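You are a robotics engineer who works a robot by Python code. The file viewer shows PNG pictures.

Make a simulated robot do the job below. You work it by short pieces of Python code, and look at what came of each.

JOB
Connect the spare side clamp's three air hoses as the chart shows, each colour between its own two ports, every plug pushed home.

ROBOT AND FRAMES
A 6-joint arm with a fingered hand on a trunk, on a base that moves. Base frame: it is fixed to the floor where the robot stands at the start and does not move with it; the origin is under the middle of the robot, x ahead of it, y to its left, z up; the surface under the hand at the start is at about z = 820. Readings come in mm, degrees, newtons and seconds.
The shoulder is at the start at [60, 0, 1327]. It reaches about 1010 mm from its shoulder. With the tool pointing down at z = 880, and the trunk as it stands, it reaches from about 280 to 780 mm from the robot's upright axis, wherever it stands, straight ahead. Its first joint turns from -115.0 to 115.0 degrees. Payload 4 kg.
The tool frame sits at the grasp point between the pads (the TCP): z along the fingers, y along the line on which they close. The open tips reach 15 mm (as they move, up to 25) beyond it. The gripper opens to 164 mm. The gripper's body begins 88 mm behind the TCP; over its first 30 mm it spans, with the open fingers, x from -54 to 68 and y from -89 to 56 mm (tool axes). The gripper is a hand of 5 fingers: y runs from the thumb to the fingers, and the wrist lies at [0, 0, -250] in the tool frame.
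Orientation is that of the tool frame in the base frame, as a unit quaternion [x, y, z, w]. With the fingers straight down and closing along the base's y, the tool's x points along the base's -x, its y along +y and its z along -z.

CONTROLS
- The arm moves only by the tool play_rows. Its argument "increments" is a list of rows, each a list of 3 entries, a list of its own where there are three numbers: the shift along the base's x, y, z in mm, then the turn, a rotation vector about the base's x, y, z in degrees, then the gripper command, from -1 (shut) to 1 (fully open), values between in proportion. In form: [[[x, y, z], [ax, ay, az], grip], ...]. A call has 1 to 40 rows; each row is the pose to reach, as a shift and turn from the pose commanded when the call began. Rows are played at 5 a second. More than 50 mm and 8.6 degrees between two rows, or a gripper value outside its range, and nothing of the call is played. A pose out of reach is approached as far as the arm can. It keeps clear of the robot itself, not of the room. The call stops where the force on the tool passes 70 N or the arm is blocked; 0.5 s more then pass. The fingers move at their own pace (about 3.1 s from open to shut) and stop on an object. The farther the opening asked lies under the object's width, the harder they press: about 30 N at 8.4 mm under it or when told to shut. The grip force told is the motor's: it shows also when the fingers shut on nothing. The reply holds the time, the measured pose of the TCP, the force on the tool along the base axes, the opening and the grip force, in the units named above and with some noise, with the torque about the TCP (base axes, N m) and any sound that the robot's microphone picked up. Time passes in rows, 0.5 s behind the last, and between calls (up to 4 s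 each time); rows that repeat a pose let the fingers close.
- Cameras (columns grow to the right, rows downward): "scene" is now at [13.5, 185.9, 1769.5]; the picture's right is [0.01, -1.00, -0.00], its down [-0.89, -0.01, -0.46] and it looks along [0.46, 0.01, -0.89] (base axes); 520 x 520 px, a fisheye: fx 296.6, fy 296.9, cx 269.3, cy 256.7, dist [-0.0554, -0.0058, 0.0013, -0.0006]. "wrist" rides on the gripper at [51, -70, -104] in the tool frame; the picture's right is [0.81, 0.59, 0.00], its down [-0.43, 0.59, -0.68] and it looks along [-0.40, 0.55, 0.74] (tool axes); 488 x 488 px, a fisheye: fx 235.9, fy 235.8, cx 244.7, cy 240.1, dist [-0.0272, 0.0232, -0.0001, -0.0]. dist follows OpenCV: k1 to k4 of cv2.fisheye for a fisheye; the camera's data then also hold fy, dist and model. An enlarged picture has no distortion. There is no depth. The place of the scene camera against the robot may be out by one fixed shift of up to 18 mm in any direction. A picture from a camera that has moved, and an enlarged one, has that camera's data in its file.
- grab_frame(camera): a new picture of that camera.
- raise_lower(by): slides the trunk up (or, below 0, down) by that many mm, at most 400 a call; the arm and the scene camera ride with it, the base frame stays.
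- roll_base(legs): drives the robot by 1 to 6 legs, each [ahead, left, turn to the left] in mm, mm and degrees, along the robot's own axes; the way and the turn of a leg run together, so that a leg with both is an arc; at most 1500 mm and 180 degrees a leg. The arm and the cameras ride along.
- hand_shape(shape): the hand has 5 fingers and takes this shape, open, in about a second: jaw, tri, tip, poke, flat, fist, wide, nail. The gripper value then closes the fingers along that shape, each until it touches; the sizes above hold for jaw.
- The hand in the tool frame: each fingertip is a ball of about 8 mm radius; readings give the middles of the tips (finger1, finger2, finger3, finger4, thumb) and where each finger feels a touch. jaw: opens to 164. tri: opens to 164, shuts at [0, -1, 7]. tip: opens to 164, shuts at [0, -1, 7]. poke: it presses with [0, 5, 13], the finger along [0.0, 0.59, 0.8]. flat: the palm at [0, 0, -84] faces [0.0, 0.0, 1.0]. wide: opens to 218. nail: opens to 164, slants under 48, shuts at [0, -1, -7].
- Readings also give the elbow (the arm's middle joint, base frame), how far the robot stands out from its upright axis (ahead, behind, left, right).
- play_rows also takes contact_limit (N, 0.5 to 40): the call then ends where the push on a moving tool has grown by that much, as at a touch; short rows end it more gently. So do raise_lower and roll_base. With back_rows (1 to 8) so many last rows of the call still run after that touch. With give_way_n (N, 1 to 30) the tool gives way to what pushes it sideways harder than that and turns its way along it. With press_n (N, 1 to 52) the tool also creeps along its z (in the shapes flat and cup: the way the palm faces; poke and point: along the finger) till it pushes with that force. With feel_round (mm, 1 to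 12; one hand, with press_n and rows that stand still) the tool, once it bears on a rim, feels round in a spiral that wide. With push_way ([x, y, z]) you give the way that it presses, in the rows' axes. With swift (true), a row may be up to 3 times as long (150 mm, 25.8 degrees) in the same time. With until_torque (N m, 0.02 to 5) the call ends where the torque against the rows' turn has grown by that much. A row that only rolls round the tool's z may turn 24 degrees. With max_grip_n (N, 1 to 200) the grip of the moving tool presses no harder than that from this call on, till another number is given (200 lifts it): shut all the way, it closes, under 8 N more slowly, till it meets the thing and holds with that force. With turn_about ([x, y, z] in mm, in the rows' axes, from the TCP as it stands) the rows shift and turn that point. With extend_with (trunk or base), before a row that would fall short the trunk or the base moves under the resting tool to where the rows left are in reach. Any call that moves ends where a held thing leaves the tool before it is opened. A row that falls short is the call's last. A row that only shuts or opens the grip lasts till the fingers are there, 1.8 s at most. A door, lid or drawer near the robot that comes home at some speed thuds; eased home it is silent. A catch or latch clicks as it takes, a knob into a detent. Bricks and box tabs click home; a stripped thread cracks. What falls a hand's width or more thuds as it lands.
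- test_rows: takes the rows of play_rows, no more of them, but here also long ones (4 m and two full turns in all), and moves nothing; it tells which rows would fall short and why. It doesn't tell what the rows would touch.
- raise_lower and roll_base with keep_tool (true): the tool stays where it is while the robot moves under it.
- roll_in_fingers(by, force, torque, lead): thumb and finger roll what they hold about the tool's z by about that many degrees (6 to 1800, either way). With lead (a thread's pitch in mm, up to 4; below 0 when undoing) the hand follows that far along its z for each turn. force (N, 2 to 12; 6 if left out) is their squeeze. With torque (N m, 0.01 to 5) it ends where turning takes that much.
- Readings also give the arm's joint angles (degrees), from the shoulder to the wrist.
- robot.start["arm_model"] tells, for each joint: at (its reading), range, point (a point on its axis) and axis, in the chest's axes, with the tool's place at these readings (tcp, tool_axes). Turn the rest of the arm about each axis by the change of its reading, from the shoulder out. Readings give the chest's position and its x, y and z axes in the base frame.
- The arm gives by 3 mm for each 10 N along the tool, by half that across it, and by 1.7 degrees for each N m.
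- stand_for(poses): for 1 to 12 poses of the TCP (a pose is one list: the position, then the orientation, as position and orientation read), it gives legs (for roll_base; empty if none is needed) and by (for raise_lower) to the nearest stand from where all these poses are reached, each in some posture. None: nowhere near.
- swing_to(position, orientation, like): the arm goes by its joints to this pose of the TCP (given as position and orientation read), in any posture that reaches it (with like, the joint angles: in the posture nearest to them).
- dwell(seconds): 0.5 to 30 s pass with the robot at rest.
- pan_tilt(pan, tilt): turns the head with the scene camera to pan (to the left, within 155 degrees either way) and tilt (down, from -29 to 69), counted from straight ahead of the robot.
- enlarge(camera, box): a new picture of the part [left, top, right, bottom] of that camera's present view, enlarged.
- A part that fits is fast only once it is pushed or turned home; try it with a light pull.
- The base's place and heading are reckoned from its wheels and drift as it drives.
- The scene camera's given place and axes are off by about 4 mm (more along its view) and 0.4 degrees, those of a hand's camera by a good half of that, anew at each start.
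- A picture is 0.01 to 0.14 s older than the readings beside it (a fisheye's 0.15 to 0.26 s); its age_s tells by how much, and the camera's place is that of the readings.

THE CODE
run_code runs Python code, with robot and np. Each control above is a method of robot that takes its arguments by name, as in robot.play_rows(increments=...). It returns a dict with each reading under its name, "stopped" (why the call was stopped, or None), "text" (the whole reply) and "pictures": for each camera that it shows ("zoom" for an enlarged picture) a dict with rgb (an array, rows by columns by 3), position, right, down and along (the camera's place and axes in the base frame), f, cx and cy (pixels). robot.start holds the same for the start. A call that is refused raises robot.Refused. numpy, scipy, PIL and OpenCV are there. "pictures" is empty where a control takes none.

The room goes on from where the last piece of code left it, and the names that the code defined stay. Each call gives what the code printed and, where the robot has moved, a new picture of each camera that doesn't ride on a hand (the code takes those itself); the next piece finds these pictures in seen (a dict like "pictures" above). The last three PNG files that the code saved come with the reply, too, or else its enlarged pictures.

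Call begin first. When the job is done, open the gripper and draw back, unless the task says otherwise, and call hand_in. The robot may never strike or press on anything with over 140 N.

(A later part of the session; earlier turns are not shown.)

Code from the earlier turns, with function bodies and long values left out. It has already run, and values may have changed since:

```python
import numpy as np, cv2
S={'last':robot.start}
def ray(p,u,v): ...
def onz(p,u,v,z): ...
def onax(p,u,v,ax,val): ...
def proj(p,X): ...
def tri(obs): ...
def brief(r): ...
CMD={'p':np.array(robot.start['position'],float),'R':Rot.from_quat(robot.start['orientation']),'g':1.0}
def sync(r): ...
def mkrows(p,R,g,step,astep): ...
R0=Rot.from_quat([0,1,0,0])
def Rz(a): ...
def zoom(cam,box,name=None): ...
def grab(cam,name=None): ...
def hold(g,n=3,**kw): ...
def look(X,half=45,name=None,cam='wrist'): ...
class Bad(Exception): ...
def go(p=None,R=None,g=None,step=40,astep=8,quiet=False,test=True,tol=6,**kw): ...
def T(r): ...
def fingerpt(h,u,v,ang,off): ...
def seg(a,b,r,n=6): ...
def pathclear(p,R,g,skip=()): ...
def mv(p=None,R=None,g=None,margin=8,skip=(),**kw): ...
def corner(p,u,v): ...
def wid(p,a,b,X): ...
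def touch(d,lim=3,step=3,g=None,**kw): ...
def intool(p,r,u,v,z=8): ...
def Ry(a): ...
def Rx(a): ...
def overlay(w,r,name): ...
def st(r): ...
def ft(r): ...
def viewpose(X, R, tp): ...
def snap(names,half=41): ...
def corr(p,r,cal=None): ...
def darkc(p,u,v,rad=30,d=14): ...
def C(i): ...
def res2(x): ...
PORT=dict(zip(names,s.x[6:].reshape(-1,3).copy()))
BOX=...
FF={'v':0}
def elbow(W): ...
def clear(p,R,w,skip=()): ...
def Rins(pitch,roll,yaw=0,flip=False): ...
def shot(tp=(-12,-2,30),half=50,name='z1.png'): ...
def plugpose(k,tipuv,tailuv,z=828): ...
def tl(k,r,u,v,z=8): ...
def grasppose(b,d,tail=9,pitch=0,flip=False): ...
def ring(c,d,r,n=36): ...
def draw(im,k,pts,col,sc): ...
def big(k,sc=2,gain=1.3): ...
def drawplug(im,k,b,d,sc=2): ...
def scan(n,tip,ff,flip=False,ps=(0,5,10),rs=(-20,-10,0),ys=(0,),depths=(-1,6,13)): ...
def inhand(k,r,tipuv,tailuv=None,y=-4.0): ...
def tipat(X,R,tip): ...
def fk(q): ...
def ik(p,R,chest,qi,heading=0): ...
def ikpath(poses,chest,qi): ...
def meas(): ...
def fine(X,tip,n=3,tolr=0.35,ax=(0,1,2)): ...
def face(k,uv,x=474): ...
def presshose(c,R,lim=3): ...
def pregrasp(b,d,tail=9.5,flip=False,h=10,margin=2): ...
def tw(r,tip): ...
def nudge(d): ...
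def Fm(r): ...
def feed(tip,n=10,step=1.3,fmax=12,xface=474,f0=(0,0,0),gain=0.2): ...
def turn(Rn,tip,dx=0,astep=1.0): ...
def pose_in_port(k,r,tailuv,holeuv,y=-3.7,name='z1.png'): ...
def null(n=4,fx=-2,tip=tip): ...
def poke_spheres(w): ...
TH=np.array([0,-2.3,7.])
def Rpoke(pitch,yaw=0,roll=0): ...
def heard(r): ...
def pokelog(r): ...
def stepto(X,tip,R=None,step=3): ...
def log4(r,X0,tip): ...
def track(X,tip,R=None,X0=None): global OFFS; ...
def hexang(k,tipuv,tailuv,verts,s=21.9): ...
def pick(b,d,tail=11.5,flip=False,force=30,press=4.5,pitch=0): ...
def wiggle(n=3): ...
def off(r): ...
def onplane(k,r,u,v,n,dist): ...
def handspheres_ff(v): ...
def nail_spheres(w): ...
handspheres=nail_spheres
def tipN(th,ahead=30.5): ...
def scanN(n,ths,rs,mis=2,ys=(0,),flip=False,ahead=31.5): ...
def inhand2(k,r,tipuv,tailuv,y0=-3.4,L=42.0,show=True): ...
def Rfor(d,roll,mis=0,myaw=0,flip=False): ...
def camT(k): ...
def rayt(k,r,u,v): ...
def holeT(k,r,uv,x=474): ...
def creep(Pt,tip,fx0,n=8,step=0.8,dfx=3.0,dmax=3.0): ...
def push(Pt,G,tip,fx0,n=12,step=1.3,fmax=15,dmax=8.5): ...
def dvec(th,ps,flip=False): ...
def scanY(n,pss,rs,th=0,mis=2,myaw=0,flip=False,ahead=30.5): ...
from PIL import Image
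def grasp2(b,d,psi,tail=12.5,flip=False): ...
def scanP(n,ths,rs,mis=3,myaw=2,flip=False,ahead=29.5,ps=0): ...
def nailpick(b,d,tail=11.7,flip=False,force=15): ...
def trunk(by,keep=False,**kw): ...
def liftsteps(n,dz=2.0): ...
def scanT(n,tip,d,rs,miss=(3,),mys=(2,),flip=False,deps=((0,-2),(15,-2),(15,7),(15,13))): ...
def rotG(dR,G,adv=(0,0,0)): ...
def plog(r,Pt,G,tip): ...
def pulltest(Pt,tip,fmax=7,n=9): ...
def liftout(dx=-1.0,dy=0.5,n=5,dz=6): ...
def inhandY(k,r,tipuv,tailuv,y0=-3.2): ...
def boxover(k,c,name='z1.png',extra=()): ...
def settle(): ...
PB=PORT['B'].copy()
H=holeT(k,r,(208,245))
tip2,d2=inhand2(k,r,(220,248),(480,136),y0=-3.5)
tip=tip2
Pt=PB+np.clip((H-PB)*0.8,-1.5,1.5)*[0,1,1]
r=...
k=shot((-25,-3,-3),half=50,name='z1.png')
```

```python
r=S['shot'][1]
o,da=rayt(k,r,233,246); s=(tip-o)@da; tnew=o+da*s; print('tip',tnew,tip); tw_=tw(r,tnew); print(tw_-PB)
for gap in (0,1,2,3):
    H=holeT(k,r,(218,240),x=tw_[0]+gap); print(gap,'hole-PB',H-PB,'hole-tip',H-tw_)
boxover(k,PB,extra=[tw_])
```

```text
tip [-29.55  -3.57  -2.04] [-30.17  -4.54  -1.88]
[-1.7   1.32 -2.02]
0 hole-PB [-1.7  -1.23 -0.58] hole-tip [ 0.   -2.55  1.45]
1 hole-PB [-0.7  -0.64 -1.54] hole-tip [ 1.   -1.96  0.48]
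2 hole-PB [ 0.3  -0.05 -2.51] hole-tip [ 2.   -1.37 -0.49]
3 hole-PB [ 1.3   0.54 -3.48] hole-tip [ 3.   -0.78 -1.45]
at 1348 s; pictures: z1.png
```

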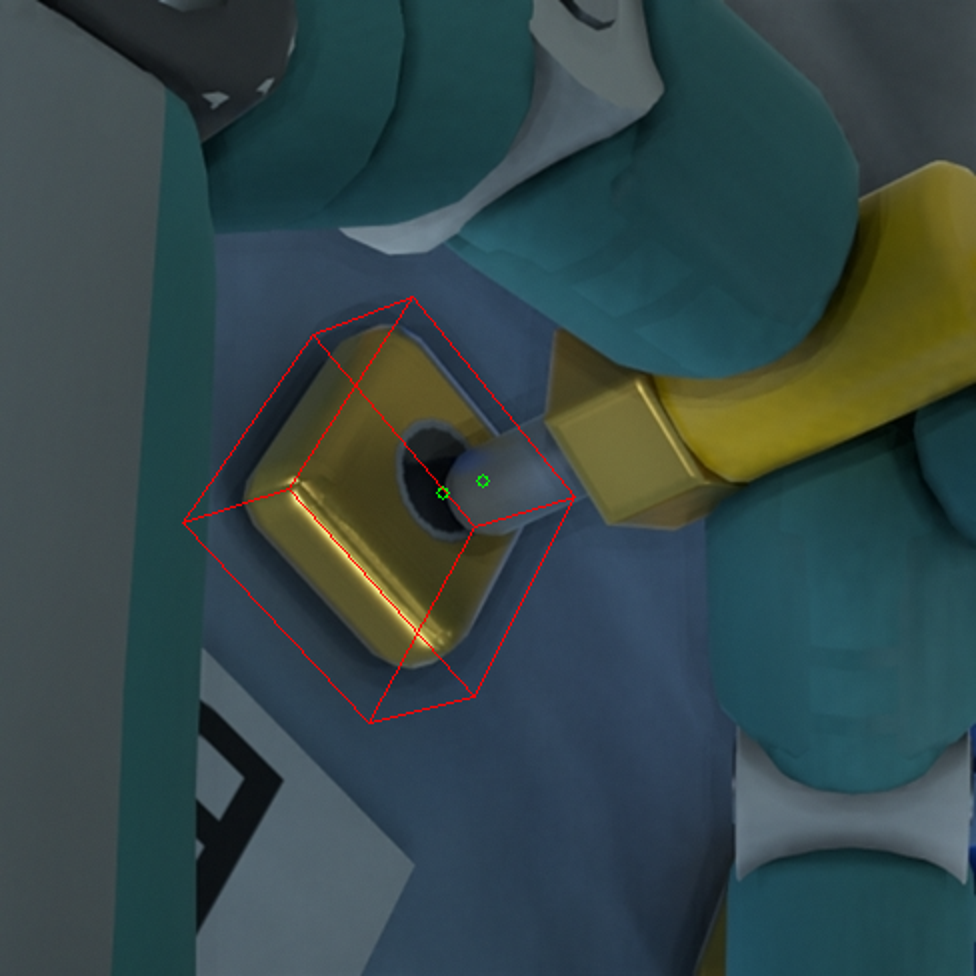

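```python
Pt=tw(r,tip)+[0.3,-2.0,0.9]; print(Pt-PB)
r=hold(-1,2,max_grip_n=12)
for i in range(7):
    e=Pt-tw(S['last'],tip)
    r=nudge([0.0 if i<2 else 0.7,np.clip(e[1]*0.7,-1,1),np.clip(e[2]*0.7,-1,1)]); log4(r,Pt,tip)
    if Fm(r)[0]<-5 or tw(r,tip)[0]-Pt[0]>2.5: break
k=shot((-25,-3,-3),half=50,name='z1.png')
```

```text
[-0.72 -1.61 -1.01]
[0.46 1.61 0.11] F [-1.67  0.07 15.3 ] T [-0.3, -1.09, 0.07] f4 [-113.7, -36.7, -11.4] [-85.1, -28.3, -32.8] w 12.8 12.2
[ 1.47 -0.25  0.1 ] F [-1.47  1.1  14.92] T [-0.32, -1.06, 0.2] f4 [-113.7, -36.7, -11.4] [-85.8, -28.2, -32.1] w 12.8 12.2
[ 1.65 -0.34 -0.23] F [-2.23  0.95 16.19] T [-0.34, -1.15, 0.14] f4 [-113.7, -36.7, -11.4] [-86.0, -27.8, -31.6] w 12.8 12.3
[ 1.65 -0.34 -0.23] F [-1.46  1.57 16.35] T [-0.34, -1.15, 0.21] f4 [-113.7, -36.7, -11.4] [-85.9, -28.4, -32.0] w 12.8 12.2
[ 1.95 -0.14 -0.24] F [-3.73  0.65 16.49] T [-0.31, -1.1, 0.16] f4 [-113.7, -36.7, -11.4] [-85.6, -27.7, -32.3] w 12.4 12.1
[ 0.95  0.77 -0.43] F [-4.43  0.36 17.14] T [-0.34, -1.21, 0.14] f4 [-113.7, -36.7, -11.4] [-85.5, -27.8, -31.7] w 12.4 11.5
[ 3.16  0.69 -0.29] F [-2.99  0.44 15.21] T [-0.27, -1.06, 0.15] f4 [-113.7, -36.7, -11.4] [-83.8, -28.1, -33.0] w 11.7 11.5
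at 1354 s; pictures: scene, z1.png
```

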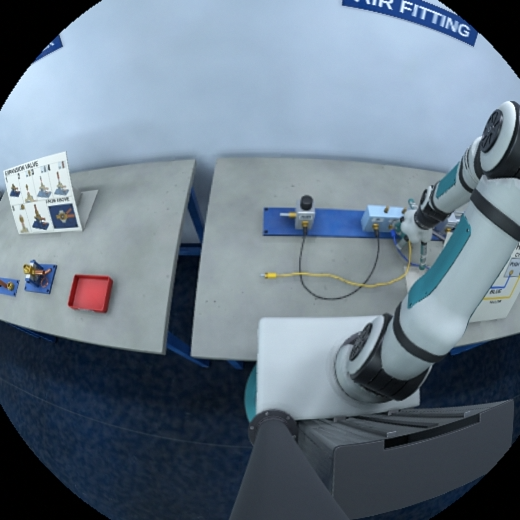

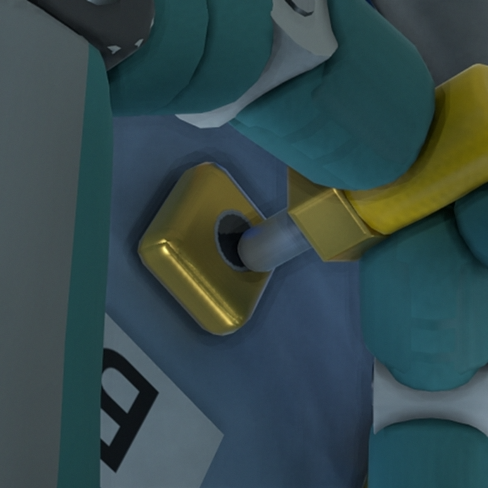

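```python
for i in range(8):
    r=nudge([-1.3,0,0.3]); log4(r,Pt,tip)
    if tw(r,tip)[0]-Pt[0]<-2.5: break
k=shot((-20,-3,-3),half=55,name='z1.png'); st(S['last'])
```

```text
[ 3.1   0.65 -0.31] F [ 0.13  0.86 15.38] T [-0.29, -0.99, 0.15] f4 [-113.7, -36.7, -11.4] [-84.1, -27.4, -33.4] w 11.7 12.3
[ 3.    0.45 -0.21] F [ 1.91  0.85 14.87] T [-0.3, -0.94, 0.18] f4 [-113.7, -36.7, -11.4] [-84.3, -28.3, -32.7] w 11.8 11.8
[ 3.    0.45 -0.21] F [ 2.49  0.76 14.83] T [-0.28, -0.96, 0.19] f4 [-113.7, -36.7, -11.4] [-83.5, -28.2, -32.9] w 11.8 11.6
[ 2.52 -0.1  -2.08] F [ 4.51  1.31 14.55] T [-0.31, -0.88, 0.2] f4 [-113.9, -35.4, -11.2] [-84.1, -26.8, -33.4] w 11.8 12.2
[ 1.15  0.73 -1.89] F [ 7.76  0.47 13.38] T [-0.25, -0.65, 0.18] f4 [-113.9, -35.4, -11.2] [-84.7, -28.5, -33.0] w 11.8 12.3
[ 0.95  0.83 -1.99] F [ 9.01  0.11 14.19] T [-0.26, -0.67, 0.19] f4 [-113.9, -35.4, -11.2] [-85.5, -27.3, -33.2] w 11.8 11.7
[ 0.6   0.26 -0.98] F [11.43 -0.01 12.44] T [-0.22, -0.41, 0.18] f4 [-114.8, -36.2, -11.4] [-85.9, -27.7, -33.2] w 11.8 11.7
[-1.23 -0.29 -1.92] F [13.99 -0.11 10.31] T [-0.16, -0.13, 0.24] f4 [-116.0, -36.0, -13.4] [-86.9, -28.6, -33.3] w 11.7 11.9
time: 1360.4 | position: [442.7, -225.8, 859.4] | orientation: [-0.037, 0.993, -0.07, 0.09] | force: [14.3, 0.6, 11.0] | mean force: [13.55, 0.12, 9.93] | torque: [-0.17, -0.07, 0.22] | gripper_width: 11.7 | finger_force: 12.2 | shape: nail | fingertips: [[94.5, -31.4, 3.2], [7.2, 11.3, -8.0], [-5.5, 11.0, -8.3], [-116.5, -35.7, -14.3], [-0.6, -11.6, -9.1]] | touch: [-, [3.9, 7.2, -6.0], [-4.3, 5.5, -4.4], [-87.6, -27.4, -34.9], [0.0, -8.3, -5.8]] |
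at 1360 s; pictures: scene, z1.png
```

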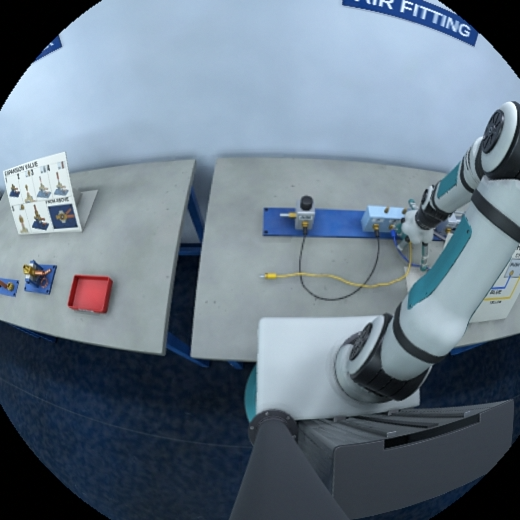

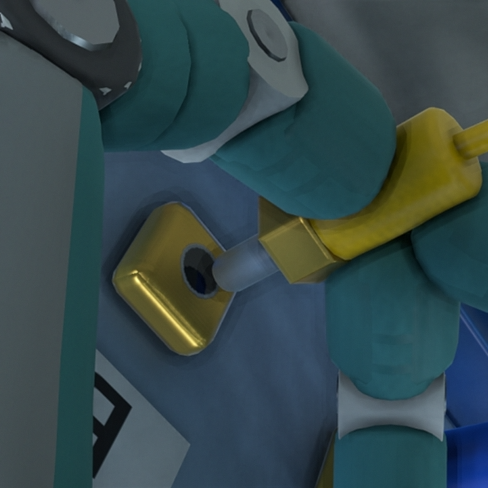

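```python
r=S['shot'][1]
for y0 in (-2,-3,-4): 
    tip2,d2=inhand2(k,r,(222,274),(456,146),y0=y0); print('  world',tw(r,tip2)-PB,T(r)[1].apply(d2))
for x in (472,473,474): print(x,holeT(k,r,(200,271),x=x)-PB)
```

```text
tip [-28.66  -2.22  -3.59] tail [13.34 -1.9  -3.15] nosedown -0.6 yaw(+y) -0.4
  world [-3.98  0.48 -1.86] [0.98 0.08 0.18]
tip [-28.01  -2.8   -4.43] tail [13.99 -3.1  -4.92] nosedown 0.7 yaw(+y) 0.4
  world [-4.74 -0.03 -1.07] [0.98 0.09 0.16]
tip [-27.32  -3.4   -5.33] tail [14.65 -4.32 -6.71] nosedown 1.9 yaw(+y) 1.2
  world [-5.54 -0.57 -0.23] [0.99 0.1  0.14]
472 [-2.27 -2.15 -0.42]
473 [-1.27 -1.51 -1.43]
474 [-0.27 -0.88 -2.44]
at 1360 s; pictures: none, as the robot has not moved
```

```python
tip,dN=inhand2(k,r,(222,274),(456,146),y0=-3)
Pt=PB+[-1.4,-1.8,-1.1]
def servo(X,n=8,mx=(1.6,1,1),tol=(0.7,0.5,0.5)):
    for i in range(n):
        e=X-tw(S['last'],tip)
        if (np.abs(e)<tol).all(): break
        r=nudge(np.clip(e*np.array([1.3,0.7,0.7]),-np.array(mx),mx)); log4(r,Pt,tip)
servo(Pt+[-2.2,0,0])
k=shot((-25,-3,-3),half=40,name='z1.png'); print(tw(S['last'],tip)-Pt)
```

```text
tip [-28.01  -2.8   -4.43] tail [13.99 -3.1  -4.92] nosedown 0.7 yaw(+y) 0.4
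[-2.8   1.72 -0.2 ] F [10.56  0.09 10.64] T [-0.2, -0.35, 0.19] f4 [-116.5, -35.7, -14.3] [-87.1, -28.1, -33.2] w 11.7 12.3
[-2.58  1.25  0.95] F [10.62  1.18 10.17] T [-0.19, -0.32, 0.25] f4 [-116.5, -35.7, -14.3] [-86.8, -27.1, -34.1] w 11.7 12.4
[-1.82  0.51  0.04] F [ 8.6   2.19 11.38] T [-0.34, -0.53, 0.33] f4 [-116.5, -35.7, -14.3] [-87.6, -26.6, -33.4] w 11.7 12.3
[-1.84  0.39  0.  ] F [ 8.55  2.65 11.82] T [-0.32, -0.5, 0.33] f4 [-116.5, -35.7, -14.3] [-86.6, -27.2, -34.3] w 11.2 12.0
[-1.84  0.39  0.  ]
at 1364 s; pictures: scene, z1.png
```

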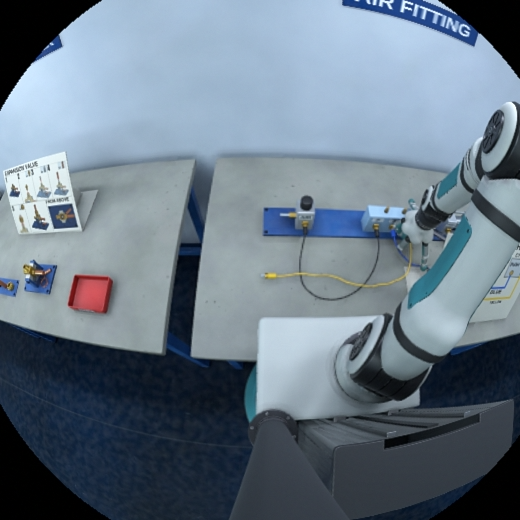

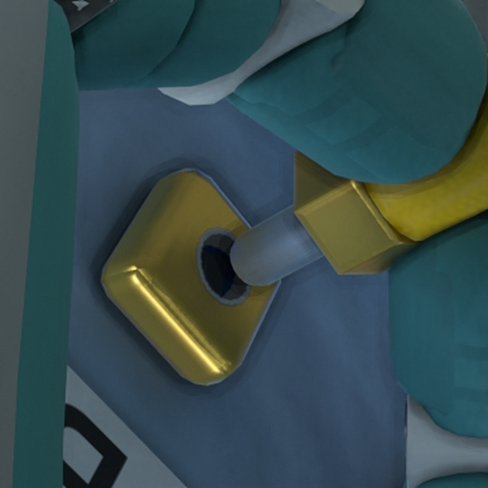

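```python
ims=[]
for i in range(6):
    e=Pt-tw(S['last'],tip)
    r=nudge([1.2,np.clip(e[1]*0.6,-0.8,0.8),np.clip(e[2]*0.6,-0.8,0.8)]); log4(r,Pt,tip)
    k=shot((-25,-3,-3),half=30); ims.append(np.array(Image.fromarray(k['rgb']).resize((330,330))))
    if tw(r,tip)[0]-Pt[0]>0.6: break
while len(ims)%3: ims.append(ims[-1]*0)
Image.fromarray(np.vstack([np.hstack(ims[i:i+3]) for i in range(0,len(ims),3)])).save('z1.png')
```

```text
[-3.32  0.44  0.45] F [ 8.24  3.34 11.29] T [-0.32, -0.49, 0.35] f4 [-116.0, -35.0, -12.8] [-86.9, -26.7, -33.1] w 11.2 11.7
[-2.76 -0.36  0.24] F [ 6.33  4.15 12.55] T [-0.38, -0.65, 0.4] f4 [-116.0, -35.0, -12.8] [-86.6, -26.5, -34.5] w 11.2 11.9
[-0.92 -0.69  2.11] F [ 5.23  3.72 13.11] T [-0.39, -0.78, 0.41] f4 [-113.2, -34.4, -11.4] [-84.1, -26.2, -32.8] w 11.2 11.6
[ 1.36 -0.3   2.67] F [ 5.2   2.13 14.86] T [-0.31, -0.88, 0.22] f4 [-113.2, -33.4, -10.2] [-82.7, -26.3, -32.2] w 11.2 11.6
at 1369 s; pictures: scene, z1.png
```

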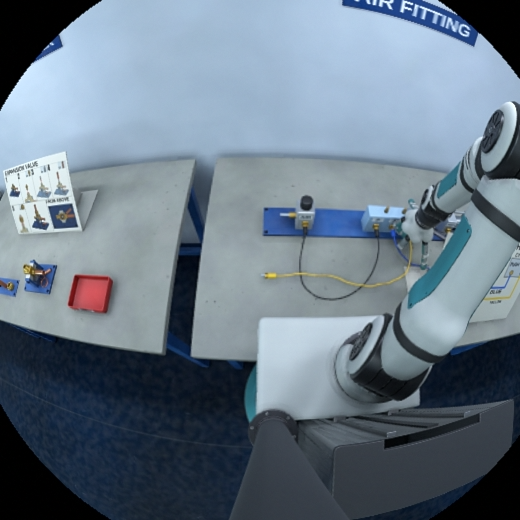

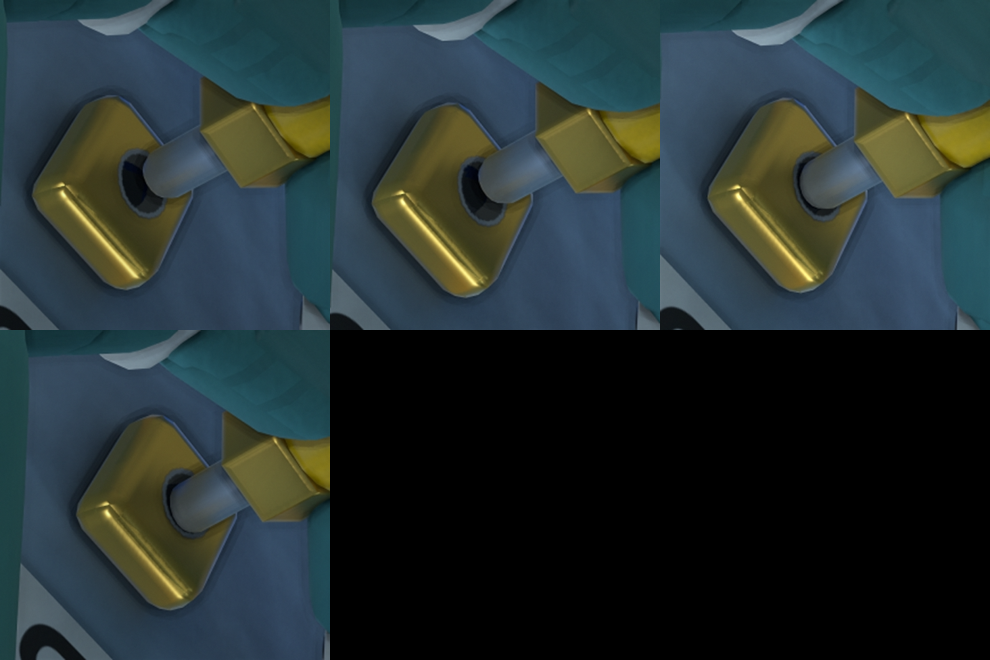

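```python
G=np.array([0,-3,-4.8]); Pt=Pt+[0,0,0.7]
r=push(Pt,G,tip,4,n=2,step=1.1,fmax=10,dmax=4)
r=hold(-1,2,max_grip_n=22); FF['v']=22
r=push(Pt,G,tip,2,n=8,step=1.2,fmax=12,dmax=7.5)
k=shot((-22,-3,-3),half=45,name='z1.png'); st(S['last'])
```

```text
depth 1.3 G [-1.48 -4.85] F [ 3.15  0.7  14.44] T [-0.3, -0.93, 0.16] w 11.1 11.8 touch [5.5, 5.9, -5.5] [-4.8, 5.5, -4.5] [0.3, -8.8, -6.5] []
depth 1.7 G [-1.7  -4.06] F [ 0.81 -0.92 12.97] T [-0.26, -0.89, 0.1] w 11.2 11.9 touch [5.8, 5.7, -5.0] [-4.6, 5.5, -5.3] [-1.1, -7.4, -5.9] []
depth 1.9 G [-1.58 -3.75] F [-1.18 -1.81 11.52] T [-0.23, -0.82, 0.08] w 10.8 22.3 touch [6.0, 6.2, -5.4] [-3.9, 6.6, -3.8] [-1.9, -8.0, -5.3] []
depth 4.0 G [ 0.5  -2.06] F [ 0.45 -3.37  9.96] T [-0.22, -0.72, -0.01] w 9.8 21.8 touch [5.1, 5.8, -4.7] [-2.6, 5.5, -2.6] [-2.3, -8.6, -5.1] []
depth 4.4 G [ 0.21 -2.25] F [-0.37 -2.89  9.8 ] T [-0.24, -0.77, 0.05] w 9.8 21.9 touch [6.2, 6.6, -6.1] [-3.2, 5.9, -4.5] [-2.0, -8.4, -5.0] []
depth 5.4 G [ 0.21 -1.75] F [-1.09 -2.97  7.24] T [-0.13, -0.57, 0.08] w 9.7 22.1 touch [4.7, 5.6, -6.0] [-3.5, 5.6, -3.1] [-2.8, -7.6, -5.2] []
depth 5.7 G [ 0.09 -1.56] F [-2.23 -2.97  6.71] T [-0.2, -0.61, 0.16] w 9.8 21.7 touch [6.0, 6.0, -6.1] [-3.4, 6.3, -3.1] [-2.0, -8.4, -4.3] []
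depth 5.9 G [ 0.09 -1.06] F [-3.05 -3.57  4.51] T [-0.17, -0.55, 0.12] w 9.7 21.6 touch [5.6, 6.3, -5.2] [-2.7, 5.7, -3.7] [-1.5, -8.2, -3.2] []
depth 6.1 G [ 0.1  -0.95] F [-4.71 -3.08  4.85] T [-0.21, -0.6, 0.16] w 9.7 22.1 touch [5.7, 5.8, -6.0] [-1.6, 6.4, -3.0] [-2.6, -7.8, -3.5] []
depth 5.6 G [-1.1   0.55] F [-6.47 -4.42  4.78] T [-0.21, -0.66, 0.28] w 9.3 21.8 touch [7.1, 5.8, -6.5] [-2.8, 6.1, -3.4] [-1.6, -8.1, -5.2] []
time: 1377.5 | position: [451.7, -226.0, 865.2] | orientation: [-0.037, 0.993, -0.069, 0.093] | force: [-6.2, -3.1, 3.8] | mean force: [-6.45, -3.22, 5.21] | torque: [-0.23, -0.65, 0.26] | gripper_width: 9.1 | finger_force: 22.0 | shape: nail | fingertips: [[90.1, -29.1, 5.0], [8.0, 9.6, -8.0], [-4.0, 9.5, -7.6], [-105.8, -35.4, -4.9], [0.0, -13.1, -8.3]] | touch: [-, [6.2, 6.0, -5.4], [-1.8, 6.3, -3.5], [-77.4, -25.9, -32.1], [-1.6, -7.8, -3.6]] |
at 1378 s; pictures: scene, z1.png
```

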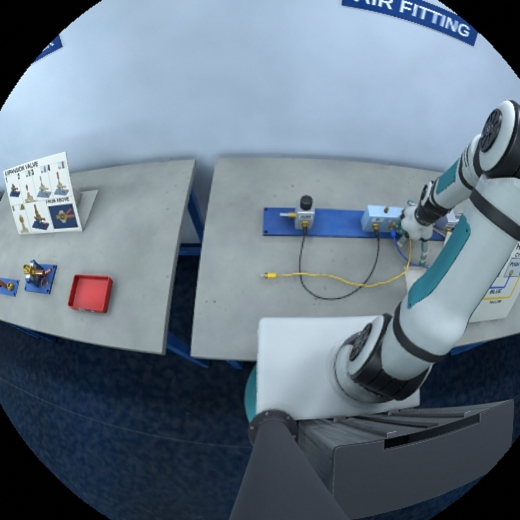

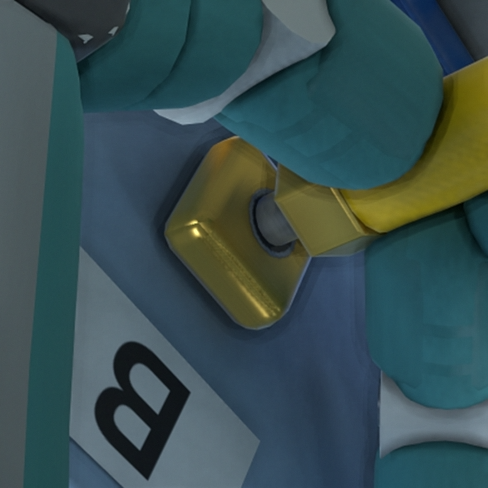

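```python
t,R=T(S['last']); Rn=Ry(-3)*R; print([q for q in clear(t+R.apply(G)-Rn.apply(G),Rn,10,('portB',)) if q[1] in ('chart','cbase','portA','plugA')])
for i in range(2):
    r=rotG(Rz(0.7)*Ry(-1.5),G); plog(r,Pt,G,tip)
for i in range(7):
    e=Pt-tw(S['last'],G)
    r=nudge([1.2,np.clip(e[1]*0.6,-1,1),np.clip(e[2]*0.6,-1,1)]); plog(r,Pt,G,tip)
    if heard(r) or Fm(r)[0]<-17 or r['gripper_width']<8: break
k=shot((-22,-3,-3),half=45,name='z1.png'); st(S['last'])
```

```text
[(4.3, 'portA', 'f3'), (5.5, 'plugA', 'f3'), (10.2, 'cbase', 'f1'), (14.8, 'chart', 'arm')]
depth 7.5 G [-0.64 -0.97] F [-6.12 -5.34  2.14] T [0.03, -0.23, 0.0] w 9.2 touch [6.5, 5.8, -6.3] [-2.0, 5.0, -3.3] [-2.1, -7.8, -4.1] []
depth 7.2 G [-0.57 -1.5 ] F [-5.   -4.76  1.77] T [0.05, 0.0, -0.12] w 9.2 touch [6.1, 6.0, -6.4] [-3.1, 5.1, -2.5] [-2.4, -9.0, -3.6] []
depth 7.4 G [-0.18 -1.31] F [-7.82 -6.84  0.84] T [0.04, 0.0, -0.18] w 9.2 touch [5.7, 5.8, -6.9] [-2.9, 4.9, -2.9] [-1.9, -8.8, -4.6] []
depth 8.8 G [-0.29 -0.51] F [-10.13  -8.1   -1.23] T [0.09, -0.11, -0.11] w 9.2 touch [5.9, 6.5, -7.0] [-1.7, 5.3, -3.0] [-2.0, -9.2, -3.9] []
depth 8.9 G [-0.2  -0.42] F [-11.52  -8.93  -1.82] T [0.07, -0.12, -0.07] w 9.2 touch [5.6, 6.0, -6.8] [-3.2, 4.4, -2.9] [-2.3, -8.6, -4.0] []
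depth 8.9 G [-0.2  -0.41] F [-11.61  -9.12  -1.41] T [0.07, -0.16, -0.07] w 9.2 touch [5.6, 6.1, -6.6] [-3.7, 5.1, -3.3] [-1.7, -8.6, -4.3] []
depth 9.4 G [-1.19 -0.91] F [-14.71  -8.98  -1.58] T [-0.02, -0.29, 0.12] w 9.3 touch [5.3, 6.0, -5.8] [-2.0, 5.6, -3.2] [-1.9, -8.7, -3.9] []
depth 9.6 G [-0.99 -0.81] F [-15.99 -10.11  -1.94] T [0.05, -0.31, 0.13] w 9.3 touch [4.7, 5.9, -7.0] [-0.9, 6.4, -3.2] [-2.0, -9.0, -4.1] []
depth 9.9 G [-0.89 -0.61] F [-18.41 -11.46  -3.12] T [-0.02, -0.39, 0.2] w 9.3 touch [4.9, 6.3, -7.1] [-1.7, 6.1, -3.0] [-2.1, -9.6, -3.9] []
time: 1384.5 | position: [456.4, -225.8, 864.1] | orientation: [-0.046, 0.991, -0.062, 0.112] | force: [-17.9, -11.4, -3.7] | mean force: [-18.78, -11.59, -2.97] | torque: [-0.01, -0.37, 0.18] | gripper_width: 9.3 | finger_force: 21.9 | shape: nail | fingertips: [[90.1, -29.1, 5.0], [8.3, 9.5, -8.2], [-3.4, 10.1, -7.4], [-101.3, -33.7, -2.2], [0.0, -13.1, -8.3]] | touch: [-, [5.1, 5.8, -7.1], [-1.8, 5.6, -2.5], [-74.8, -26.6, -28.5], [-1.6, -9.3, -3.9]] |
at 1385 s; pictures: scene, z1.png
```

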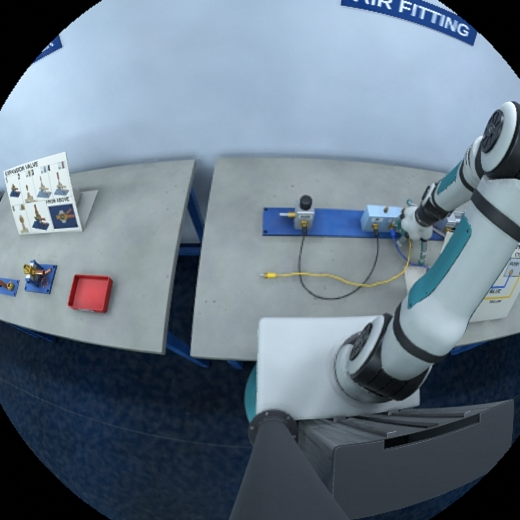

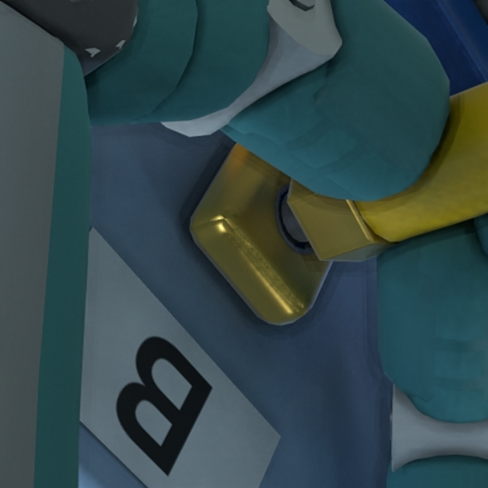

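```python
null(n=4,fx=-3)
r=hold(-0.75,7); FF['v']=0; st(r); print(heard(r))
k=shot((-20,-3,-3),half=55,name='z1.png')
```

```text
null [455.7, -225.9, 863.9] [-11.82  -4.87  -1.26] [-0.04, -0.33, 0.23] 9.3
null [455.5, -226.4, 863.9] [-5.97 -0.47  0.61] [-0.05, -0.25, 0.22] 9.6
null [454.7, -225.1, 865.1] [-4.05  0.54  0.8 ] [-0.11, -0.17, 0.23] 9.6
null [454.7, -225.1, 865.1] [-3.56  0.72  0.69] [-0.05, -0.18, 0.21] 9.6
time: 1389.7 | position: [454.1, -227.0, 864.1] | orientation: [-0.051, 0.99, -0.064, 0.114] | force: [-5.8, -2.8, 1.7] | mean force: [-4.88, -1.35, 1.01] | torque: [-0.01, -0.23, 0.45] | gripper_width: 20.1 | finger_force: 0.1 | shape: nail | fingertips: [[90.1, -29.1, 5.0], [10.4, 14.6, -8.0], [-6.1, 14.7, -8.0], [-102.5, -33.2, -2.2], [0.1, -17.9, -7.7]] | touch: [-, -, [-41.6, 47.5, -37.8], [-76.4, -26.4, -27.8], -] | 
[]
at 1390 s; pictures: scene, z1.png
```

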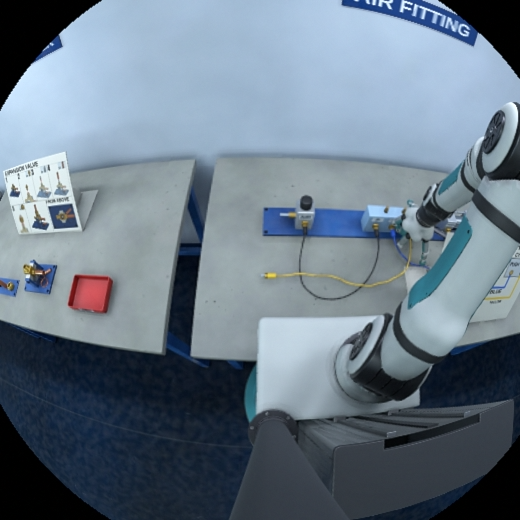

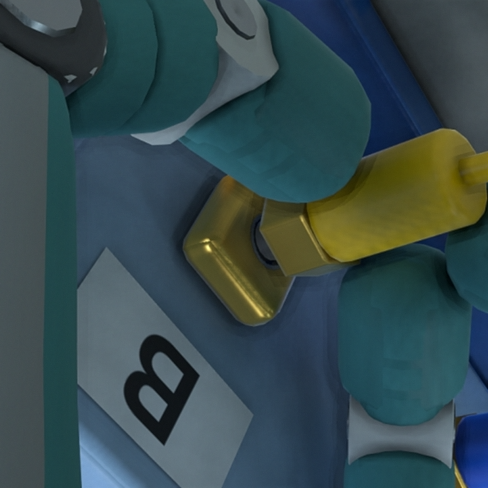

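```python
liftout(dx=-0.7,dy=0.2,n=5,dz=6)
BOX['plugB']=[439,474,-234,-218,861,878]
r=mv(CMD['p']+[8,5,60],step=12,margin=-2); r=mv(CMD['p']+[5,40,60],step=15)
z=look(np.array([455,-180,869.]),half=80,name='z1.png')
print(TH)
```

```text
[453.6, -226.1, 869.4] [-6.51 -1.32 -1.7 ] [None, None, [-43.0, 48.3, -38.0], [-76.1, -25.9, -23.3], None]
[453.6, -225.1, 876.1] [-2.64 -0.43  0.28] [None, None, [-41.8, 46.6, -34.0], None, None]
[454.2, -225.7, 883.4] [-0.54 -0.01  0.2 ] [None, None, [-38.3, 43.3, -26.8], None, None]
[454.9, -225.0, 888.9] [-1.46  0.2   0.24] [None, None, [-34.8, 39.5, -22.1], None, None]
[456.3, -225.5, 894.2] [-1.75  0.74  0.29] [None, None, [-32.7, 35.1, -16.0], None, None]
clr (5.2, 'valve', 'f3', np.float64(0.14)) t 1396.6 pos [463.7, -219.3, 954.9] q [-0.044, 0.991, -0.064, 0.11] F [-0.5, -0.8, 1.1] T [0.02, 0.02, 0.02] w 20.4 ff 0.1 stopped: None
clr (36.2, 'm2', 'f3', np.float64(0.11)) t 1398.0 pos [468.3, -179.3, 1015.3] q [-0.044, 0.991, -0.064, 0.11] F [-0.2, -0.4, -1.0] T [-0.01, 0.03, 0.02] w 20.4 ff 0.1 stopped: None
[ 0.  -2.3  7. ]
at 1398 s; pictures: scene, z1.png
```

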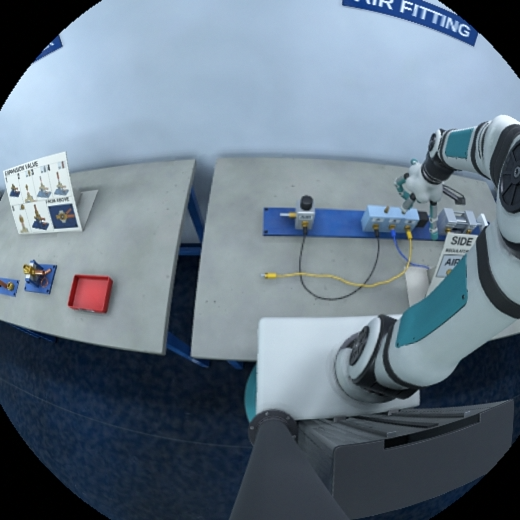

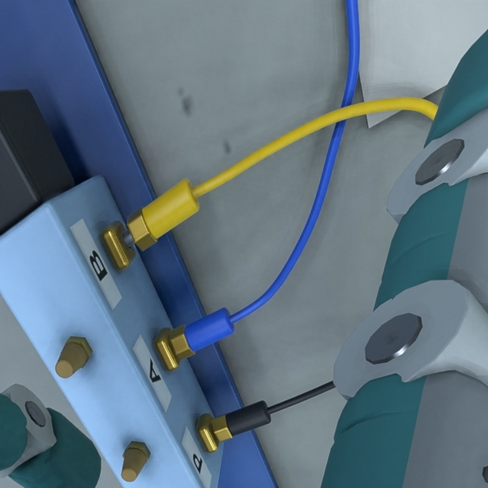

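```python
nail_=handspheres; handspheres=poke_spheres
def scanK(n,pits,yaws,rolls,dz=2.5):
    for pt in pits:
        for yw in yaws:
            row=[]
            for rl in rolls:
                R=Rpoke(pt,yw,rl); o=[]
                for x in (420,437):
                    o.append(clear(np.array([x,PORT[n][1]-1,PORT[n][2]+dz])-R.apply(TH),R,0,('plug'+n,))[0])
                row.append('r%d '%rl+' '.join('%.0f %s/%s'%q for q in o))
            print(n,'pitch',pt,'yaw',yw,' | '.join(row))
scanK('B',(8,12,16),(0,-15,15),(0,10,20))
scanK('A',(12,16,20),(0,),(0,10,20))
scanK('P',(12,16,20),(0,),(0,10))
```

```text
B pitch 8 yaw 0 r0 6 valve/f2 -5 valve/f2 | r10 -1 valve/f2 -9 valve/f2 | r20 -2 valve/f2 -15 valve/f2
B pitch 8 yaw -15 r0 1 valve/f2 -16 m2/f2 | r10 -7 valve/f2 -12 valve/f2 | r20 -14 valve/f2 -18 valve/f2
B pitch 8 yaw 15 r0 1 valve/f3 -8 valve/f3 | r10 7 valve/f3 -3 valve/f3 | r20 11 plugA/f2 -2 valve/f2
B pitch 12 yaw 0 r0 -0 chart/palm -0 valve/f2 | r10 4 chart/palm -6 valve/f2 | r20 1 valve/f2 -11 valve/f2
B pitch 12 yaw -15 r0 2 chart/palm -12 m2/f2 | r10 -2 valve/f2 -9 valve/f2 | r20 -11 valve/f2 -15 valve/f2
B pitch 12 yaw 15 r0 1 chart/palm -5 valve/f3 | r10 -9 chart/palm 0 valve/f3 | r20 3 chart/palm 2 valve/f2
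B pitch 16 yaw 0 r0 -17 chart/palm -2 chart/arm | r10 -12 chart/palm -1 valve/f2 | r20 5 valve/f2 -8 valve/f2
B pitch 16 yaw -15 r0 -15 chart/palm -8 m2/f2 | r10 2 valve/f2 -6 valve/f2 | r20 -8 valve/f2 -12 valve/f2
B pitch 16 yaw 15 r0 -15 chart/palm -1 valve/f3 | r10 -26 chart/palm -11 chart/arm | r20 -9 chart/palm -2 chart/arm
A pitch 12 yaw 0 r0 11 valve/f2 -0 valve/f2 | r10 4 valve/f2 -6 valve/f2 | r20 1 valve/f2 -11 valve/f2
A pitch 16 yaw 0 r0 -2 chart/palm 4 valve/f2 | r10 10 valve/f2 -1 valve/f2 | r20 5 valve/f2 -8 valve/f2
A pitch 20 yaw 0 r0 -12 chart/palm -4 chart/arm | r10 15 valve/f2 3 valve/f2 | r20 10 valve/f2 -4 valve/f2
P pitch 12 yaw 0 r0 11 valve/f3 -0 valve/f3 | r10 15 m1/f3 -2 m1/f3
P pitch 16 yaw 0 r0 16 valve/f3 4 valve/f3 | r10 19 m1/f3 3 m1/f3
P pitch 20 yaw 0 r0 21 valve/f3 8 valve/f3 | r10 23 valve/f2 8 m1/f3
at 1398 s; pictures: none, as the robot has not moved
```

```python
handspheres=nail_
r=mv([480,-50,1040],R0,step=25,astep=5)
r=robot.hand_shape(shape='poke'); S['last']=r; handspheres=poke_spheres; CMD['g']=1.0; r=hold(1,3,max_grip_n=200); st(r)
r=mv(None,Rz(-90)*R0,astep=8)
Rp=Rpoke(17); Pp=PORT['P']+[0,-0.7,-0.4]
print(ikpath([(np.array([425,Pp[1],Pp[2]+h])-Rp.apply(TH),Rp) for h in (130,60,3)],r['chest position'],r['joint angles']))
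print(ikpath([(np.array([425,Pp[1],Pp[2]+h])-Rp.apply(TH),Rp) for h in (130,60,3)],[0,1,1070],r['joint angles']))
```

```text
clr (57.0, 'chart', 'cam', np.float64(0.06)) t 1400.1 pos [482.6, -47.7, 1038.4] q [-0.005, 1.0, -0.002, 0.0] F [-0.3, -0.8, 0.2] T [0.0, -0.01, 0.0] w 20.3 ff 0.1 stopped: None
time: 1402.5 | position: [482.6, -47.8, 1038.4] | orientation: [-0.005, 1.0, -0.002, 0.0] | force: [-0.9, -0.6, -0.1] | mean force: [0.32, -0.52, 0.01] | torque: [0.01, -0.01, 0.01] | gripper_width: 0.0 | finger_force: 0.1 | shape: poke | fingertips: [[25.3, -9.1, -32.1], [14.7, 21.9, -30.8], [-16.0, 21.1, -31.6], [-25.8, -8.9, -32.0], [-0.5, -0.2, 6.5]] | 
clr (118.3, 'valve', 'th', np.float64(0.03)) t 1405.3 pos [479.8, -50.1, 1040.0] q [0.704, 0.71, -0.002, 0.0] F [0.0, 0.3, -0.8] T [0.03, -0.04, 0.01] w 0.0 ff 0.1 stopped: None
[(array([ 22.,  -9.,   0., 140.,  12.,  34., -31.]), 7, np.float64(0.0)), (array([ 22.,   1.,   0., 143.,  18.,  21., -38.]), 4, np.float64(0.0)), (array([ 22.,  11.,   0., 144.,  34.,  12., -54.]), 3, np.float64(0.0))]
[(array([ 22., -14.,   0., 136.,   9.,  43., -28.]), 4, np.float64(0.0)), (array([ 22.,  -7.,   0., 140.,  12.,  31., -31.]), 7, np.float64(0.0)), (array([ 22.,   1.,   0., 143.,  18.,  21., -37.]), 4, np.float64(0.0))]
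at 1405 s; pictures: scene
```

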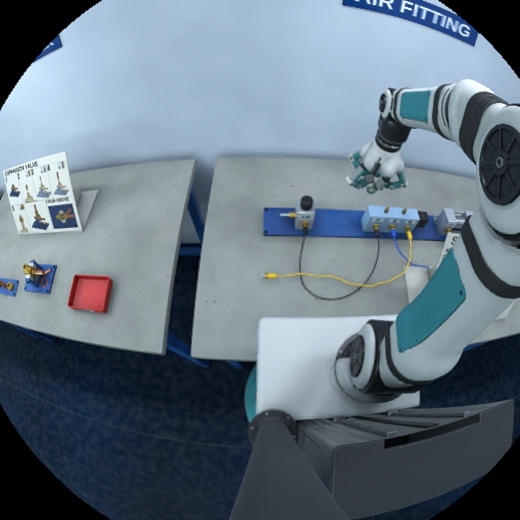

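```python
Rp=Rpoke(15); TH0=np.array([0,-0.3,6.7])
r=mv(np.array([440,Pp[1],990])-Rp.apply(TH0),Rp,step=20,astep=4)
r=trunk(-35,keep=True)
def thumb(r): return tw(r,r['fingertips'][4])
def pokeapproach(Pp,Rp,x0,dz=3.0,margin=3,skip=()):
    mv(np.array([x0+6,Pp[1],Pp[2]+60])-Rp.apply(TH0),Rp,step=15,astep=3,margin=margin)
    mv(np.array([x0,Pp[1],Pp[2]+20])-Rp.apply(TH0),Rp,step=8,margin=margin,skip=skip)
    r=go(np.array([x0,Pp[1],Pp[2]+dz+1])-Rp.apply(TH0),Rp,step=4,quiet=True)
    for i in range(3):
        e=np.array([x0,Pp[1],Pp[2]+dz])-tw(r,TH0)
        if np.abs(e).max()<0.7: break
        r=nudge(e*0.7)
    r=settle(); pokelog(r); return r
r=pokeapproach(Pp,Rp,427,skip=('plugP',))
k=shot((0,8,12),half=50,name='z1.png')
```

```text
clr (65.4, 'chart', 'palm', np.float64(1.0)) t 1406.7 pos [437.4, -117.2, 996.9] q [0.698, 0.704, 0.092, 0.093] F [-0.7, 1.0, 0.4] T [-0.01, 0.03, -0.02] w 0.0 ff 0.1 stopped: None
trunk [438.7, -116.3, 997.8] 0.0 [20.6, -8.2, 0.0, 135.2, 8.1, 39.3, -26.7] [0.2, 1.0, 1095.6] None []
clr (40.7, 'm1', 'f3', np.float64(1.0)) t 1410.1 pos [431.3, -116.3, 936.2] q [0.698, 0.704, 0.09, 0.091] F [-0.1, -0.2, -0.4] T [0.01, -0.01, 0.03] w 0.0 ff 0.0 stopped: None
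clr (19.1, 'm1', 'f3', np.float64(1.0)) t 1411.7 pos [426.0, -116.7, 894.8] q [0.698, 0.704, 0.09, 0.091] F [-0.5, -0.2, 0.1] T [-0.02, 0.01, 0.02] w 0.0 ff 0.1 stopped: None
thumb [ 426.6  -116.89  873.66] touch None F [ 0.2  -0.06  1.06] others [] []
at 1415 s; pictures: scene, z1.png
```

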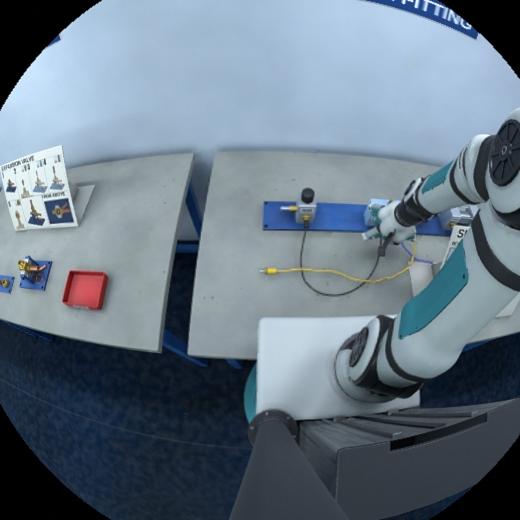

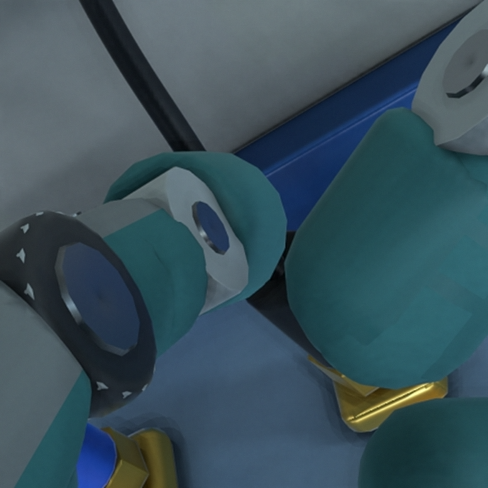

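```python
def pokepush(Pp,dz=3.0,fmax=24,n=22,step=1.4,stop_on_snap=False,pitch=0):
    for i in range(n):
        r=S['last']; e=np.array([0,Pp[1],Pp[2]+dz])-thumb(r); d=[step,np.clip(e[1]*0.5,-0.7,0.7),np.clip(e[2]*0.5,-0.7,0.7)]
        r=nudge(d); pokelog(r)
        tc=r.get('touch') or [None]*5
        if Fm(r)[0]<-fmax or (stop_on_snap and heard(r)): break
        if any(tc[j] is not None for j in range(4)) and Fm(r)[0]<-8: print(tc); break
    return r
r=pokepush(Pp)
```

```text
thumb [ 427.9  -115.81  873.53] touch None F [-0.42 -0.5   1.27] others [] []
thumb [ 428.6  -116.31  871.93] touch None F [-0.84 -0.2   0.23] others [] []
thumb [ 427.65 -116.72  871.75] touch None F [-2.38  0.09 -0.23] others [] []
thumb [ 431.72 -116.6   873.92] touch None F [-2.83 -0.09  0.26] others [] []
thumb [ 433.43 -118.01  871.53] touch None F [-3.98  0.18  0.71] others [] []
thumb [ 433.27 -116.32  873.44] touch None F [-3.88 -0.24  0.56] others [] []
thumb [ 433.27 -116.02  872.94] touch None F [-5.25 -0.26  0.11] others [] []
thumb [ 433.07 -115.32  871.54] touch None F [-5.89 -0.29  0.09] others [] []
thumb [ 433.85 -116.11  871.94] touch [ 441.45 -116.26  872.15] F [-7.21  0.32  0.27] others [] []
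thumb [ 435.96 -116.9   872.84] touch [ 443.17 -117.33  872.54] F [-9.09  0.04  0.25] others [] []
thumb [ 436.25 -117.7   872.24] touch [ 442.92 -117.73  872.42] F [-11.44  -0.06   0.2 ] others [] []
thumb [ 437.15 -115.7   871.94] touch [ 443.67 -115.53  872.7 ] F [-12.69  -0.49  -0.24] others [] []
thumb [ 437.44 -115.58  871.74] touch [ 443.51 -115.64  871.45] F [-14.88  -1.07   1.53] others [] []
thumb [ 437.48 -116.48  873.49] touch [ 443.58 -116.23  871.44] F [-18.06  -1.31   1.72] others [] []
thumb [ 437.59 -116.88  872.16] touch [ 442.87 -116.63  872.89] F [-19.08  -0.21   1.72] others [] []
thumb [ 437.45 -116.69  871.66] touch [ 443.3  -116.84  872.2 ] F [-22.25  -1.52   3.27] others [] []
thumb [ 437.74 -116.78  871.96] touch [ 443.63 -116.32  872.3 ] F [-24.04  -0.31   2.66] others [] []
at 1429 s; pictures: scene
```

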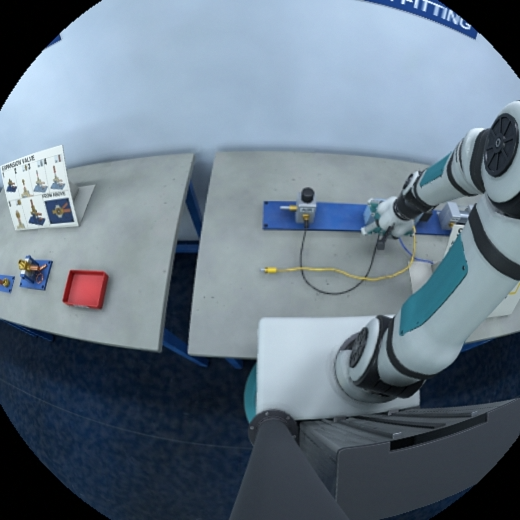

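```python
def pokeleave():
    for i in range(6):
        if Fm(S['last'])[0]>-5: break
        r=nudge([-3,0,0.3]); 
        if heard(r): print(heard(r))
    pokelog(S['last'])
    r=nudge([-1.5,0,4]); pokelog(r); r=nudge([-0.5,0,6]); pokelog(r); r=nudge([0,0,10]); 
    r=go(CMD['p']+[8,0,45],step=10); print(heard(r))
pokeleave()
Pa=PORT['A']+[0,-1.0,-0.4]; Rp=Rpoke(14)
for x in (427,438): print(clear(np.array([x,Pa[1],Pa[2]+3])-Rp.apply(TH0),Rp,0,('plugA',))[:3])
r=pokeapproach(Pa,Rp,428,skip=('plugA',))
r=pokepush(Pa)
```

```text
thumb [ 441.37 -117.84  882.2 ] touch [ 444.6  -117.12  873.95] F [-4.79  0.1   0.79] others [] []
thumb [ 434.73 -119.4   880.11] touch None F [-0.32 -0.88  0.1 ] others [] []
thumb [ 434.84 -118.4   886.42] touch None F [0.14 0.11 0.27] others [] []
t 1437.3 pos [439.7, -117.2, 947.3] q [0.698, 0.704, 0.092, 0.092] F [-0.9, 0.1, -0.1] T [0.0, 0.01, 0.01] w 0.0 ff 0.0 stopped: None
[]
[(7.6, 'chart', 'palm'), (9.5, 'valve', 'f2'), (13.5, 'm1', 'f2')]
[(1.8, 'valve', 'f2'), (4.1, 'm1', 'f2'), (5.9, 'm2', 'f3')]
clr (25.3, 'chart', 'palm', np.float64(1.0)) t 1438.7 pos [432.6, -172.3, 936.5] q [0.699, 0.705, 0.087, 0.086] F [-1.2, -0.4, 0.3] T [0.01, 0.01, 0.02] w 0.0 ff 0.1 stopped: None
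clr (15.7, 'chart', 'palm', np.float64(1.0)) t 1440.4 pos [424.9, -173.6, 895.9] q [0.699, 0.705, 0.087, 0.086] F [0.0, 0.9, -0.2] T [0.01, -0.02, -0.01] w 0.0 ff 0.0 stopped: None
thumb [ 427.8  -171.78  872.51] touch None F [ 0.39 -0.03  0.92] others [] []
thumb [ 427.84 -172.58  873.76] touch None F [-0.4  -0.63  0.35] others [] []
thumb [ 429.34 -172.18  872.76] touch None F [-0.86 -0.15  0.2 ] others [] []
thumb [ 429.74 -171.78  872.86] touch None F [-1.96 -0.22  0.36] others [] []
thumb [ 432.96 -170.57  871.23] touch None F [-2.28 -0.03  0.65] others [] []
thumb [ 431.64 -171.09  872.04] touch None F [-2.88  0.31  0.  ] others [] []
thumb [ 432.44 -171.69  871.14] touch None F [-3.29 -0.44 -0.4 ] others [] []
thumb [ 434.34 -170.79  872.54] touch None F [-3.86  0.16  0.21] others [] []
thumb [ 434.04 -171.29  872.44] touch None F [-5.02  0.54 -0.18] others [] []
thumb [ 435.44 -170.77  871.54] touch [ 443.47 -170.9   871.96] F [-6.84  0.28  0.13] others [] []
thumb [ 435.72 -172.47  872.34] touch [ 441.75 -172.52  871.64] F [-8.64  0.69 -0.39] others [] []
thumb [ 436.12 -172.17  872.34] touch [ 442.66 -172.51  871.66] F [-11.08   0.58   0.7 ] others [] []
thumb [ 436.81 -172.36  872.24] touch [ 443.92 -172.31  872.61] F [-11.7    0.75  -0.25] others [] []
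thumb [ 438.2  -170.17  873.94] touch [ 444.77 -170.12  873.55] F [-13.85  -1.36   0.09] others [] []
thumb [ 438.83 -170.47  871.54] touch [ 443.96 -169.72  871.53] F [-17.71  -0.64   1.21] others [] []
thumb [ 439.35 -170.05  871.45] touch [ 443.74 -170.4   871.55] F [-18.48   0.36   1.92] others [] []
thumb [ 438.04 -170.96  872.64] touch [ 442.87 -171.11  872.64] F [-21.43   1.79   2.01] others [] []
thumb [ 436.96 -171.65  871.83] touch [ 442.88 -170.89  872.38] F [-24.33   2.14   3.92] others [] []
at 1458 s; pictures: scene
```

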